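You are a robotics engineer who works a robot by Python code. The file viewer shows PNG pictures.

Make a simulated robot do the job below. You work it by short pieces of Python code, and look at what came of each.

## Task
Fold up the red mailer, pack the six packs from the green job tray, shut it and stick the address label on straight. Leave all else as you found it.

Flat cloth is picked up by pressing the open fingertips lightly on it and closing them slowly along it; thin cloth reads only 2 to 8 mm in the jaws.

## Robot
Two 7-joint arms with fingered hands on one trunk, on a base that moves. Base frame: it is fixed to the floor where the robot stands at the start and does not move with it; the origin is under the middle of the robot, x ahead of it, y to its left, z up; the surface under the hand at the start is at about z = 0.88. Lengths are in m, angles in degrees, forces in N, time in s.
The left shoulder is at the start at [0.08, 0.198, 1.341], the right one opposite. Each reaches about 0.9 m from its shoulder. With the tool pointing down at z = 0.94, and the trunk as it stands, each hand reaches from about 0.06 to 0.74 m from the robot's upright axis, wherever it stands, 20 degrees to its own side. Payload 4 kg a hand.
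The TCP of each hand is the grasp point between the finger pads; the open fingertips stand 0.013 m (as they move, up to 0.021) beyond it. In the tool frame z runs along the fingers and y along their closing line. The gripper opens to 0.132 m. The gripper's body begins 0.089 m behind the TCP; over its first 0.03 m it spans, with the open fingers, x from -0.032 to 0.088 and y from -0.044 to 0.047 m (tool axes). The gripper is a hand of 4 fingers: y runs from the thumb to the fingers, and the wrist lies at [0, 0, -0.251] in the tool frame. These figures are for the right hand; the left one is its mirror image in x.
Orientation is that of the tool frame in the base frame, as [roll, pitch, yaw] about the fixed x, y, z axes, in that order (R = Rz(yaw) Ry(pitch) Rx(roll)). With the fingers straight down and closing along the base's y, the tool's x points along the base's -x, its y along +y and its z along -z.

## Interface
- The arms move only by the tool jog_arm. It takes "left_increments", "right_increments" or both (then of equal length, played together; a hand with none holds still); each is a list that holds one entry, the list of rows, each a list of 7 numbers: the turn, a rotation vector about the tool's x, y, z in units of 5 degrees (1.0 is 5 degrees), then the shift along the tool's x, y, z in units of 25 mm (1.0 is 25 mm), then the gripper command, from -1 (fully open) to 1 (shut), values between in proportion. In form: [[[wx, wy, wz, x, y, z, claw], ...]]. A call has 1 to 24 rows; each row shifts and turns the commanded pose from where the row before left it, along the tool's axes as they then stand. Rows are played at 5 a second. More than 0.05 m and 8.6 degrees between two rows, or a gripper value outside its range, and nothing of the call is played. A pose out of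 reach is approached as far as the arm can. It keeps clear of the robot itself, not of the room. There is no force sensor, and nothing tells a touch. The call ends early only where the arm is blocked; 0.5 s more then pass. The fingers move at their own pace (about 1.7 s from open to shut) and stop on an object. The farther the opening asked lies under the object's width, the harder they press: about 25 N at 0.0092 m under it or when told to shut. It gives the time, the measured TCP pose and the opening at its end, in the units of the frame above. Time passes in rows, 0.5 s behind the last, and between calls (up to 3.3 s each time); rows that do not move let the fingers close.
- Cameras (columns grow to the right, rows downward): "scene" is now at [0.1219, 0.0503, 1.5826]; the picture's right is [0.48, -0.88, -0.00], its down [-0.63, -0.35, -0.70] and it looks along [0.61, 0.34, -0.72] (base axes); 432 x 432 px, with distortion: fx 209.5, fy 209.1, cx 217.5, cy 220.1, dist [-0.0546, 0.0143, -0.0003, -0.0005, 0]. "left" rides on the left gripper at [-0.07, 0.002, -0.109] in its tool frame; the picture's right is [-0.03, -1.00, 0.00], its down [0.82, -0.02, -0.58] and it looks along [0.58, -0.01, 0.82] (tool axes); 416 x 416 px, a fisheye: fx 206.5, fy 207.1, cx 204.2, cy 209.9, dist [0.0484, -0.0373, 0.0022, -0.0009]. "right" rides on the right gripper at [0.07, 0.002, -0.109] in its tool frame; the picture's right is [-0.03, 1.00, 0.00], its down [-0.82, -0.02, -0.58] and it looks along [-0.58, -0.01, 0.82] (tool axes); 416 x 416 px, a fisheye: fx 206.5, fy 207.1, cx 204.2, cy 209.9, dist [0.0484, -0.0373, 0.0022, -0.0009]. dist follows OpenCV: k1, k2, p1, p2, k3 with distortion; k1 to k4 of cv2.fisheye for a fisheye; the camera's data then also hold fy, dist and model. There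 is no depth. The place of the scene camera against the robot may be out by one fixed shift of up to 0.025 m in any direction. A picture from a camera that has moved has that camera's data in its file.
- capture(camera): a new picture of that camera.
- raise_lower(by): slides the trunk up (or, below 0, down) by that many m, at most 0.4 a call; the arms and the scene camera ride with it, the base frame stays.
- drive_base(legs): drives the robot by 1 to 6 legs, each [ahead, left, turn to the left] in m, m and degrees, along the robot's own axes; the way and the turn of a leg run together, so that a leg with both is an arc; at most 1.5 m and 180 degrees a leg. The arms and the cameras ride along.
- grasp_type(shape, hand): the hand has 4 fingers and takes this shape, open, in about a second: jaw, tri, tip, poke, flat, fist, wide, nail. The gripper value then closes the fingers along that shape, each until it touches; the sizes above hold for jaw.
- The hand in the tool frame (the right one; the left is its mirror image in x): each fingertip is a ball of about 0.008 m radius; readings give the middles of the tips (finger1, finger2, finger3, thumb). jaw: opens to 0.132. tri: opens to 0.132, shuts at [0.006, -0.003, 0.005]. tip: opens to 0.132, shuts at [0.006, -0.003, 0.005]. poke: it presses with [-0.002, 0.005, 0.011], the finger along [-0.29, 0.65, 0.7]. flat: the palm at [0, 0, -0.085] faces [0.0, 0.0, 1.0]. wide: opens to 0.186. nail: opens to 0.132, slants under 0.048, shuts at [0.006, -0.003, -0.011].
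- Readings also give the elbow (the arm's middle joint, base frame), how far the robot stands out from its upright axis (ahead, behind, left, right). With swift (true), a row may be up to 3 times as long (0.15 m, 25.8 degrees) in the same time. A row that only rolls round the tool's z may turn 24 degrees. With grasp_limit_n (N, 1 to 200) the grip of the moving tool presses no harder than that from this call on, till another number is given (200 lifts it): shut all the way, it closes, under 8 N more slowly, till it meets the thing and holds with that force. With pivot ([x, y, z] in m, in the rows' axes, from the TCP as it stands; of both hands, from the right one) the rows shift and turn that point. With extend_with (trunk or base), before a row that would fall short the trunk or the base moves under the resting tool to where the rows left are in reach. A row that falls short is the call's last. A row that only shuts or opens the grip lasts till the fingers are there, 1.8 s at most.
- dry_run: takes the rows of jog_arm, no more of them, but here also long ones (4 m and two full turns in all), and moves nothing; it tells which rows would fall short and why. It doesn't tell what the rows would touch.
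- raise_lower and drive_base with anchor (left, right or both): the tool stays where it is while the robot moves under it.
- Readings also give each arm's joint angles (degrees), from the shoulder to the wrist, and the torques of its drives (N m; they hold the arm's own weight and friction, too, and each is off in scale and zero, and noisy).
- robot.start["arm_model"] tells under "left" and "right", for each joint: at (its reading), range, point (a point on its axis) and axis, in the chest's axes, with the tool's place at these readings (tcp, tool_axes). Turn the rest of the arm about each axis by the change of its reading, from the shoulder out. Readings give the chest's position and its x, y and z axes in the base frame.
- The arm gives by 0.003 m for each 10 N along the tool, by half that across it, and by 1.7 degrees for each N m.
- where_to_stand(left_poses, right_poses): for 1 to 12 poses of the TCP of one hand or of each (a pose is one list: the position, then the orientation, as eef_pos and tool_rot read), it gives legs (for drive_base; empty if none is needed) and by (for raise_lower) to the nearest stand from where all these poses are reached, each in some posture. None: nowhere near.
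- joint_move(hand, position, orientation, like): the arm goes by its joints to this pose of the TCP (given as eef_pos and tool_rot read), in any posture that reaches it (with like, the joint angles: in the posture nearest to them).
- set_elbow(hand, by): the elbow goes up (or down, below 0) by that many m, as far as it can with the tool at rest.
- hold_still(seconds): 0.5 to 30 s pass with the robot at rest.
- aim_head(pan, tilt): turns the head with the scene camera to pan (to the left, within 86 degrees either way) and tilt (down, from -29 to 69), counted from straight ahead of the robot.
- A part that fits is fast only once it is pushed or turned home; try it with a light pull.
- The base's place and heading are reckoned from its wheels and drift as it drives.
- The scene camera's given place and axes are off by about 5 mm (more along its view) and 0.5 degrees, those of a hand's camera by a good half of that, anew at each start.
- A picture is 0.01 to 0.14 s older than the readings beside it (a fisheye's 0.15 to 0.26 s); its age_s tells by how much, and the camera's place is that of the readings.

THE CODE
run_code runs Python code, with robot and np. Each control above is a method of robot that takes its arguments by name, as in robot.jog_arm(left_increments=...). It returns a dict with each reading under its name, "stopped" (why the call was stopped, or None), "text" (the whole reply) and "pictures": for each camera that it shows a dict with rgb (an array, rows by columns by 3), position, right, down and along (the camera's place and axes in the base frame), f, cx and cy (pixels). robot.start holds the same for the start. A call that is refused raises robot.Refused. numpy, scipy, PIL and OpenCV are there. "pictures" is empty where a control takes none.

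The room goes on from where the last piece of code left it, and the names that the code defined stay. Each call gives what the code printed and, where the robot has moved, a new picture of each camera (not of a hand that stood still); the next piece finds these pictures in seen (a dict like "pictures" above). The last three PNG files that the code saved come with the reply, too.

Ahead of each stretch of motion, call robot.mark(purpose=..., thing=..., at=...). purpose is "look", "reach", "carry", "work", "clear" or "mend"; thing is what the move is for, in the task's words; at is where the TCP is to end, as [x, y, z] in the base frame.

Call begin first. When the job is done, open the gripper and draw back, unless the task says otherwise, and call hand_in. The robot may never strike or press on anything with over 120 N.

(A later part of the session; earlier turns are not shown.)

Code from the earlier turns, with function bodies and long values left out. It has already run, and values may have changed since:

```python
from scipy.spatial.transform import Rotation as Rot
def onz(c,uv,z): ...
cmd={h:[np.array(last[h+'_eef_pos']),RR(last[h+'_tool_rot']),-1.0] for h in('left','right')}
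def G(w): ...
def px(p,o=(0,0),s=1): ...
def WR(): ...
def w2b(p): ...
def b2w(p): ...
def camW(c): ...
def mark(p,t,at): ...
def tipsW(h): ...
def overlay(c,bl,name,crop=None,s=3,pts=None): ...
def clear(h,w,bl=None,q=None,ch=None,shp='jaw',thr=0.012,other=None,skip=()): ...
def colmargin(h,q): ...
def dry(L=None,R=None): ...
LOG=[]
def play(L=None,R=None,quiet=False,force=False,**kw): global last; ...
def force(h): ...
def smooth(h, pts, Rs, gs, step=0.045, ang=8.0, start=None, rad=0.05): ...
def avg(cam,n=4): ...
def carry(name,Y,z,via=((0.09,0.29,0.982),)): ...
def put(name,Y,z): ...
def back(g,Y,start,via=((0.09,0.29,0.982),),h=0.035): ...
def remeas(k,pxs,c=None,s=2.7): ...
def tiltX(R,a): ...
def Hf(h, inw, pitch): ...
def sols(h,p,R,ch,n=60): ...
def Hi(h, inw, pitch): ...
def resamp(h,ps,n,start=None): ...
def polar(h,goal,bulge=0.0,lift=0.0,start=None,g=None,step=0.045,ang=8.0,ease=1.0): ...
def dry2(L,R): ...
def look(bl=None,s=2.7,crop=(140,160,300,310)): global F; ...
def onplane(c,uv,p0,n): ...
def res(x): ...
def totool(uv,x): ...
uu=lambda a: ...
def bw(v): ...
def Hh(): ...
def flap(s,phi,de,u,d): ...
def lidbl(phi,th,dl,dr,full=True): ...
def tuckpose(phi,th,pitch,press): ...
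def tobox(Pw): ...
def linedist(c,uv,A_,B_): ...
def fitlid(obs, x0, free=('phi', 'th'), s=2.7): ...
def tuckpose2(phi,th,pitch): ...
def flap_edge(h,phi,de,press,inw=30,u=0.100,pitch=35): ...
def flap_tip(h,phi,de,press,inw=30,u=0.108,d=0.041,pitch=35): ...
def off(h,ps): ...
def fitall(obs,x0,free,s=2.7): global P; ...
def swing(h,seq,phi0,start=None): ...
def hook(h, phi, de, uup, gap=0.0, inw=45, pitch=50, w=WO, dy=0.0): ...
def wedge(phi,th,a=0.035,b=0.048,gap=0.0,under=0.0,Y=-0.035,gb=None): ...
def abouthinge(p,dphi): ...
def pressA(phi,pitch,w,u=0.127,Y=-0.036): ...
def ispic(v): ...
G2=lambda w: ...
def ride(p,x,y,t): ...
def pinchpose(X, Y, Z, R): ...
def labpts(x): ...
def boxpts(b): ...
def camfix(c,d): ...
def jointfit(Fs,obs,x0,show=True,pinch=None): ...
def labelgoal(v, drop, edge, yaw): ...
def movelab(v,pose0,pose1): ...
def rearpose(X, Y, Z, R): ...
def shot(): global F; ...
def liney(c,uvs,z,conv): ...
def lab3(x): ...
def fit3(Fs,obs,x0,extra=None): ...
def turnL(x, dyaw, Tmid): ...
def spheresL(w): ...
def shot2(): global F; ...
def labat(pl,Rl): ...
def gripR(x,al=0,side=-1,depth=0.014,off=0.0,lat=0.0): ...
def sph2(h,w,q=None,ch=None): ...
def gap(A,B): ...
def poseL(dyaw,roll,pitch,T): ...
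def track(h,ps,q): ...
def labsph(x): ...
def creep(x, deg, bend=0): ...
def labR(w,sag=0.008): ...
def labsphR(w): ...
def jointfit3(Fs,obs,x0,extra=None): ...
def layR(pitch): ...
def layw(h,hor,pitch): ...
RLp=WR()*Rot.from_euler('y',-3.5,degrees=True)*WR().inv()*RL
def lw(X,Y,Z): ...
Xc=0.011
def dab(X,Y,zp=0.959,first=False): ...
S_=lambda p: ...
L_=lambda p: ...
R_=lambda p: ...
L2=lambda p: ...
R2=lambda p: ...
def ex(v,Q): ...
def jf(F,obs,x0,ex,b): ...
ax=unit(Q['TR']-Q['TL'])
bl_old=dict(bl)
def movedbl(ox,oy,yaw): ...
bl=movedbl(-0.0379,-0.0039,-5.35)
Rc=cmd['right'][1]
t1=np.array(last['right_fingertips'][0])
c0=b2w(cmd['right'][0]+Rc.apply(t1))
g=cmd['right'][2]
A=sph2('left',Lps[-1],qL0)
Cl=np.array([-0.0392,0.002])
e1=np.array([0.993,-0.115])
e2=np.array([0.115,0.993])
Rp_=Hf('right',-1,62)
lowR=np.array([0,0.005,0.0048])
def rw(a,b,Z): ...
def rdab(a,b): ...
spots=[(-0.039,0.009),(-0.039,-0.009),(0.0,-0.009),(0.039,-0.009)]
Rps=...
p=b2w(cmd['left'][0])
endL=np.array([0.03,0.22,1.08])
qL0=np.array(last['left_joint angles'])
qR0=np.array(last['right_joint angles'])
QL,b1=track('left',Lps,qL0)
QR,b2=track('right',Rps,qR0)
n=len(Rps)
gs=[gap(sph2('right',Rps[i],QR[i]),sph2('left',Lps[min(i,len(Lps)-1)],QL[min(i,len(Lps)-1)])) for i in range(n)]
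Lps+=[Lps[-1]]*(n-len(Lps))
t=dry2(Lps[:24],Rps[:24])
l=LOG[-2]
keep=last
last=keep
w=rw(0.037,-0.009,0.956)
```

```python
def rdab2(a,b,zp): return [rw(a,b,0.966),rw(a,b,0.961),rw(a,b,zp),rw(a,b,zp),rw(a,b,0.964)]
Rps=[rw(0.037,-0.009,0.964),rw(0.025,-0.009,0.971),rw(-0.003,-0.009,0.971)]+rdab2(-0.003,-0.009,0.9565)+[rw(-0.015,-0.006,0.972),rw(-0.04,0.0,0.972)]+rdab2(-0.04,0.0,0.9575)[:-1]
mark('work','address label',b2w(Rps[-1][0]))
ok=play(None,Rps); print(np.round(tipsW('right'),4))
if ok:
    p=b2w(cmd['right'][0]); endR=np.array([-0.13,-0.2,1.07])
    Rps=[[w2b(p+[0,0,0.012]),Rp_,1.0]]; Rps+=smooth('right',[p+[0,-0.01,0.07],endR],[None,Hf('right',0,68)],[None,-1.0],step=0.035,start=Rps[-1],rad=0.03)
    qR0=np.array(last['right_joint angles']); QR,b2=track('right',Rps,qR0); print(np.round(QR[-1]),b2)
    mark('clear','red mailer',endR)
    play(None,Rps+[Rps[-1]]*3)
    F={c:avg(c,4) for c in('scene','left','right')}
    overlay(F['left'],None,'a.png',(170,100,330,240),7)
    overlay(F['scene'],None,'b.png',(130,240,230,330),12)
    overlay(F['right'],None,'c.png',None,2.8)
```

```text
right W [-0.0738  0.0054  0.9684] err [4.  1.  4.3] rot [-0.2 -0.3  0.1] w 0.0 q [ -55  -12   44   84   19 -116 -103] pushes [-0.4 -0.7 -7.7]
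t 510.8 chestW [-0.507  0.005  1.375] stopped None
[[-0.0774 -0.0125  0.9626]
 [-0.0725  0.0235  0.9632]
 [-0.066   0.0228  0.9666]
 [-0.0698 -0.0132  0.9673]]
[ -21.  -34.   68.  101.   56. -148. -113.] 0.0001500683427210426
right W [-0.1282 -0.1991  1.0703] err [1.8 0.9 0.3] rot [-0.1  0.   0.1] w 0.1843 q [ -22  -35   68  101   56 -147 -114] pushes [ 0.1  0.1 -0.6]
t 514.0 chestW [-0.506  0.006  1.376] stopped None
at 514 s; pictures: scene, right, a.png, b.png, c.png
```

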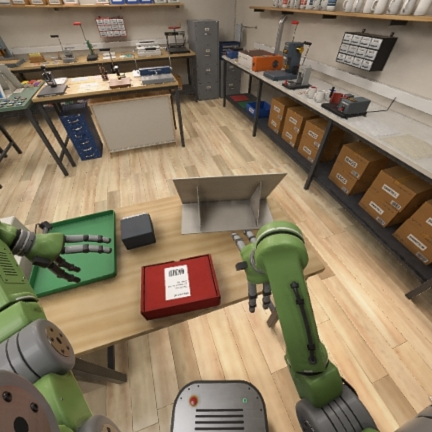

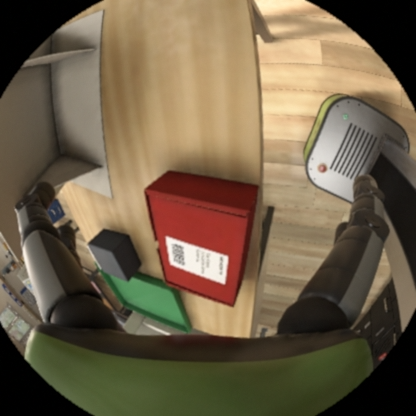

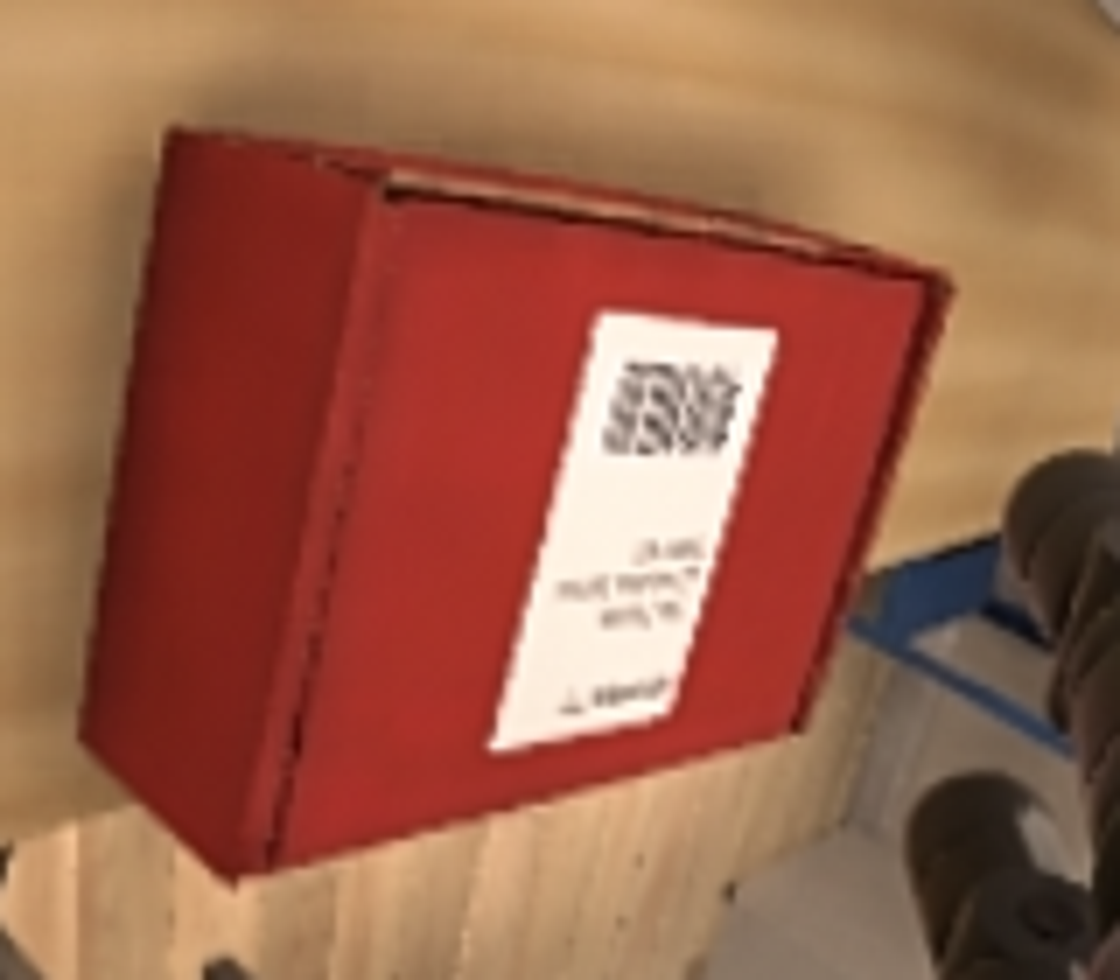

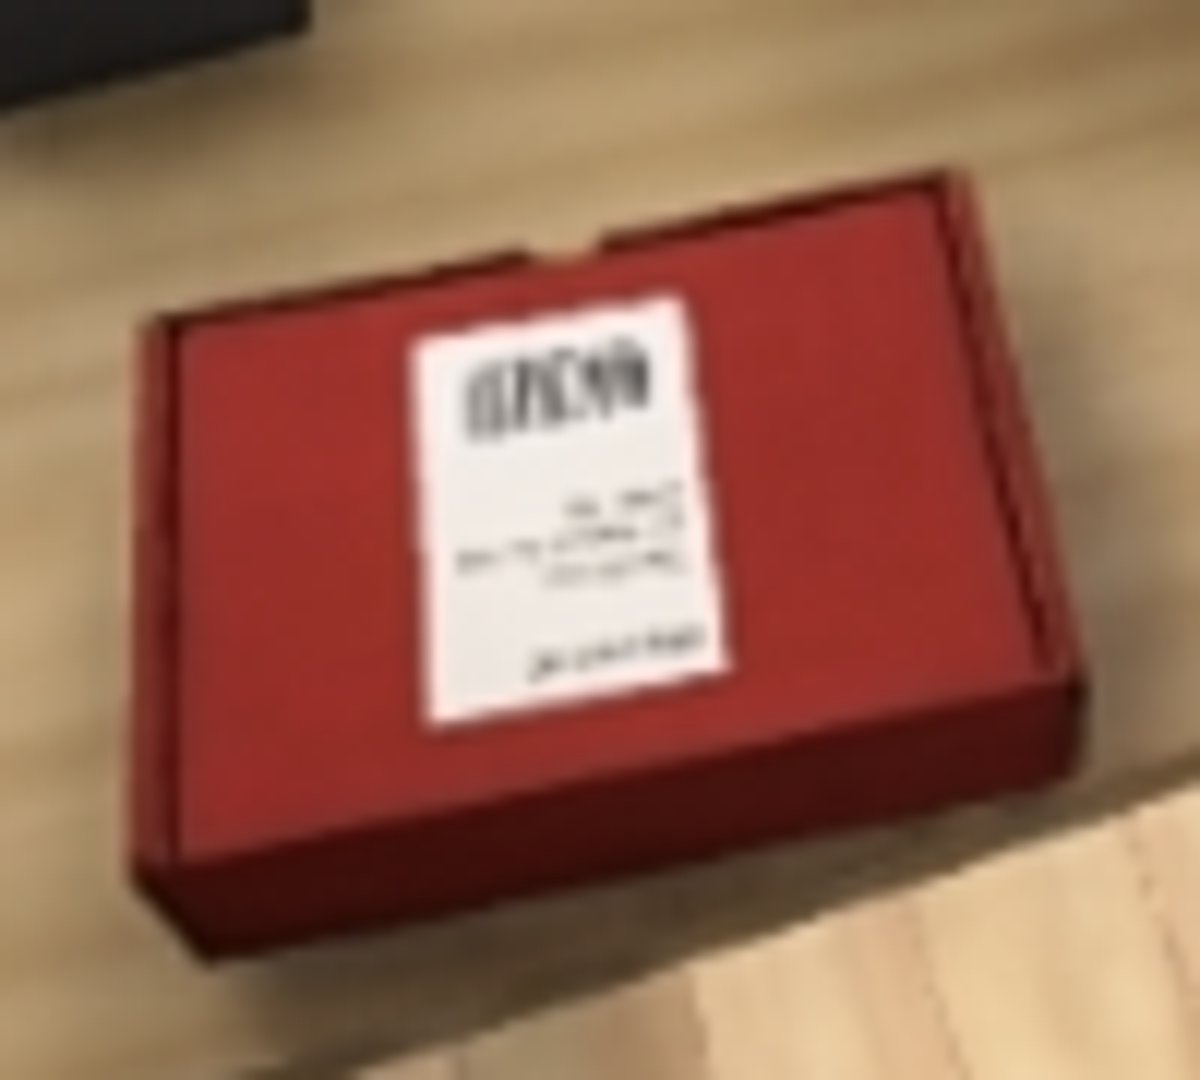

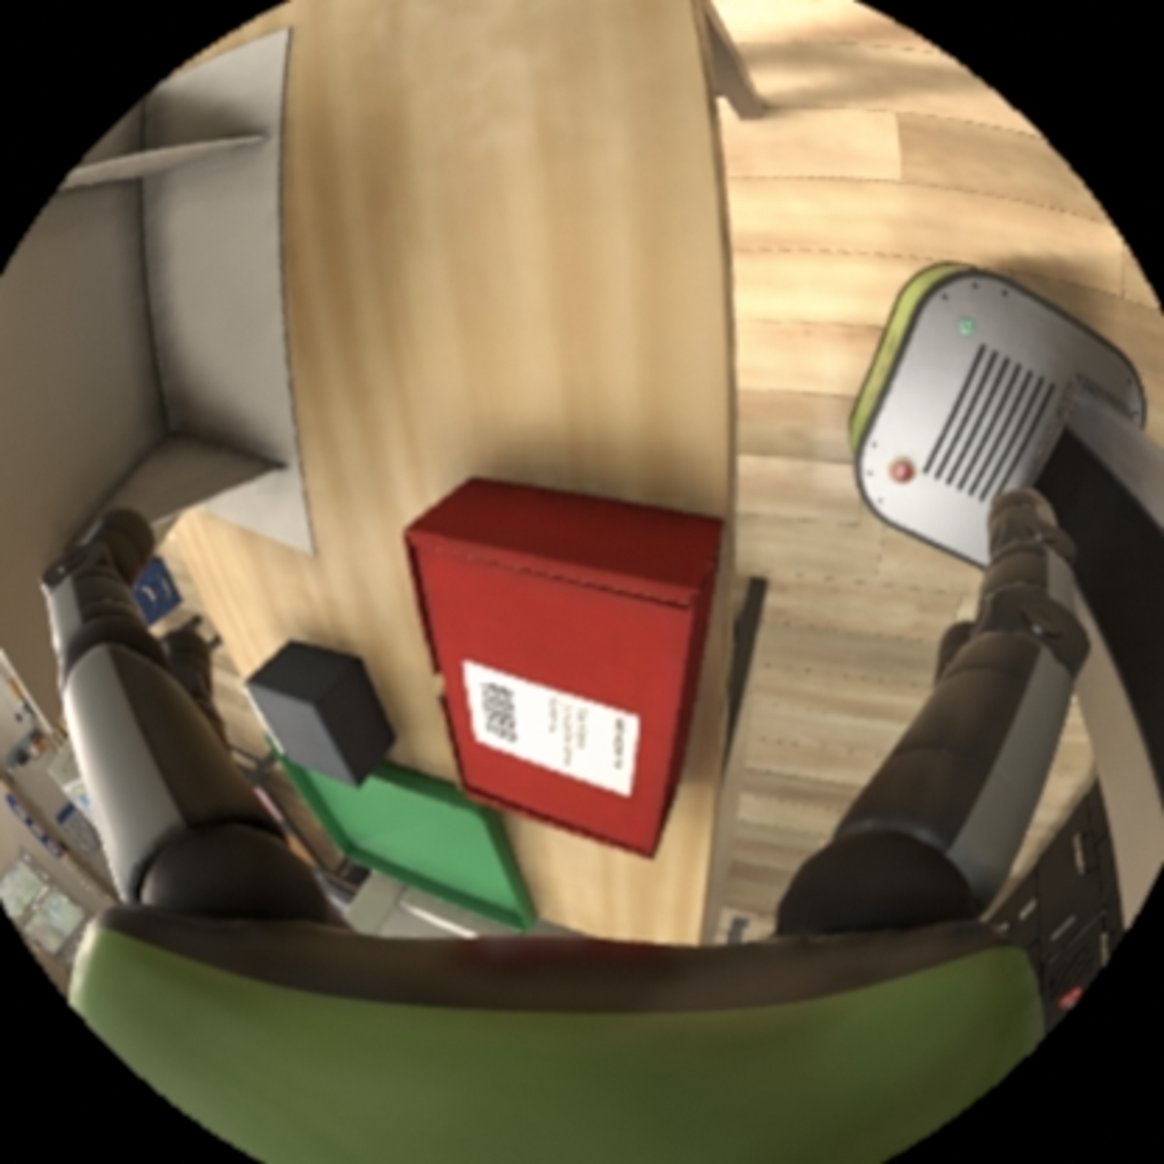

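```python
S_=lambda p:px(p,(130,240),12); L_=lambda p:px(p,(170,100),7); R_=lambda p:px(p,(0,0),2.8)
obs={'scene':[('BL',S_((682,293)),.4),('BR',S_((412,340)),.4),('TR',S_((427,728)),.4),('TL',S_((732,668)),.4),('t+-',S_((968,165)),.6),('t--',S_((1088,678)),.6),('t-+',S_((128,872)),.6),('t++',S_((140,318)),.6),('b--',S_((1078,778)),.6),('b-+',S_((208,967)),.6)],
'left':[('BL',L_((778,329)),.4),('BR',L_((598,311)),.4),('TR',L_((487,752)),.4),('TL',L_((670,714)),.4),('b++',L_((166,127)),.7),('b-+',L_((80,737)),.7),('t-+',L_((232,885)),.7),('t--',L_((803,733)),.7),('t+-',L_((957,277)),.8)],
'right':[('BL',R_((462,659)),.6),('BR',R_((477,742)),.6),('TR',R_((629,796)),.6),('TL',R_((640,716)),.6),('b+-',R_((472,478)),.8),('b--',R_((723,520)),.8),('t+-',R_((406,530)),.8),('t-+',R_((655,858)),.8)]}
def ex(v,Q): return [(Q[k][2]-0.9545)/0.003 for k in('BL','BR','TL','TR')]+[v[6]/0.05,v[7]/0.05]
v9=jf(F,obs,np.r_[0.018,-0.004,0.9545,0,0,-0.115,0,0],ex,(-0.038,-0.004,-0.093))
Q=lab3(v9[:8]); c=np.mean([Q[k] for k in('BL','BR','TL','TR')],0); print('centre off',np.round(Rot.from_euler('z',-v9[10]).apply(c-np.r_[v9[8:10],c[2]]),4))
print({k:np.round(p,3) for k,p in boxpts(v9[8:14]).items() if k[0]=='b'})
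cr=camW(F['right']); print('table edge',[np.round(onz(cr,R_(p),0.8788),3) for p in[(722,520),(712,700),(705,880),(724,300)]])
overlay(F['right'],None,'c.png',(135,160,280,315),7)
```

```text
cost 17.8 83 [-0.3  0.6  0.3  0.3  0.5 -1.3 -1.1 -0.4 -0.1  0.3 -0.2  0.1  0.4  0.8
 -0.1 -0.1  0.8  0.3 -0.1 -0.  -0.   0.5 -0.   0.9  0.2 -1.5  0.2  1.2
  0.2  0.7  0.7 -0.5 -0.4 -1.  -0.6 -1.  -0.7 -0.1 -0.1  0.3  0.4 -0.5
  0.1  0.2 -0.2 -1.3 -0.4 -0.1 -0.2  0.2  1.1  1.4  0.1 -0.4  0.  -0.6
 -1.   0.2  0.2 -0.5  0.5 -0.8 -0.4  0.1 -0.3  0.4 -0.5  0.3  0.6 -0.1
  0.2 -0.1  0.   0.  -1.5 -2.5 -0.5 -1.2 -1.  -0.1  0.1  0.   0. ]
BL [ 0.0112 -0.0408  0.951 ]; BR [0.0193 0.0355 0.9514]; HL [-0.0265 -0.0368  0.9521]; HR [-0.0185  0.0395  0.9525]; GL [-0.0643 -0.0329  0.9532]; GR [-0.0563  0.0435  0.9536]; TL [-0.1021 -0.0289  0.9543]; TR [-0.094   0.0475  0.9547]; 
label axis yaw -6.02 roll 0.32 hinges [0. 0.] | box [-0.0419 -0.0036] -5.26 [0.0805 0.1218 0.953 ]
scene [-0.    0.28 -0.  ] [ 0.0109  0.003  -0.0183]
left [-0.14 -0.78 -0.22] [-0.0004 -0.0007  0.0005]
right [-0.3   0.2   0.34] [-0.0003  0.0005 -0.0002]
centre off [-0.0002  0.007   0.    ]
{'b++': array([0.049, 0.11 , 0.879]), 'b+-': array([ 0.027, -0.132,  0.879]), 'b-+': array([-0.111,  0.125,  0.879]), 'b--': array([-0.133, -0.118,  0.879])}
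table edge [array([-0.13 , -0.115,  0.879]), array([-0.128,  0.025,  0.879]), array([-0.138,  0.284,  0.879]), array([-0.131, -0.235,  0.879])]
at 514 s; pictures: c.png
```

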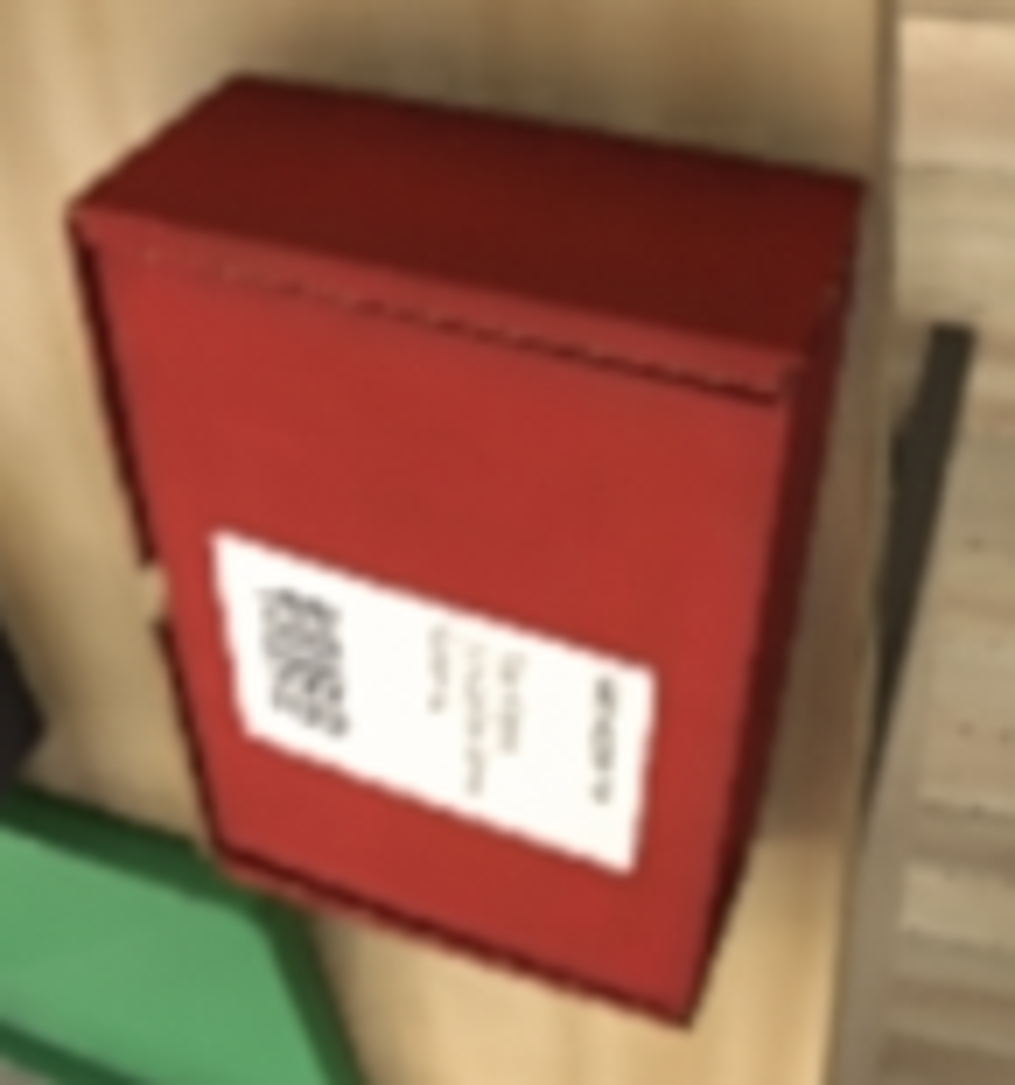

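Request:
hand_in()

```text
Handed in.
```

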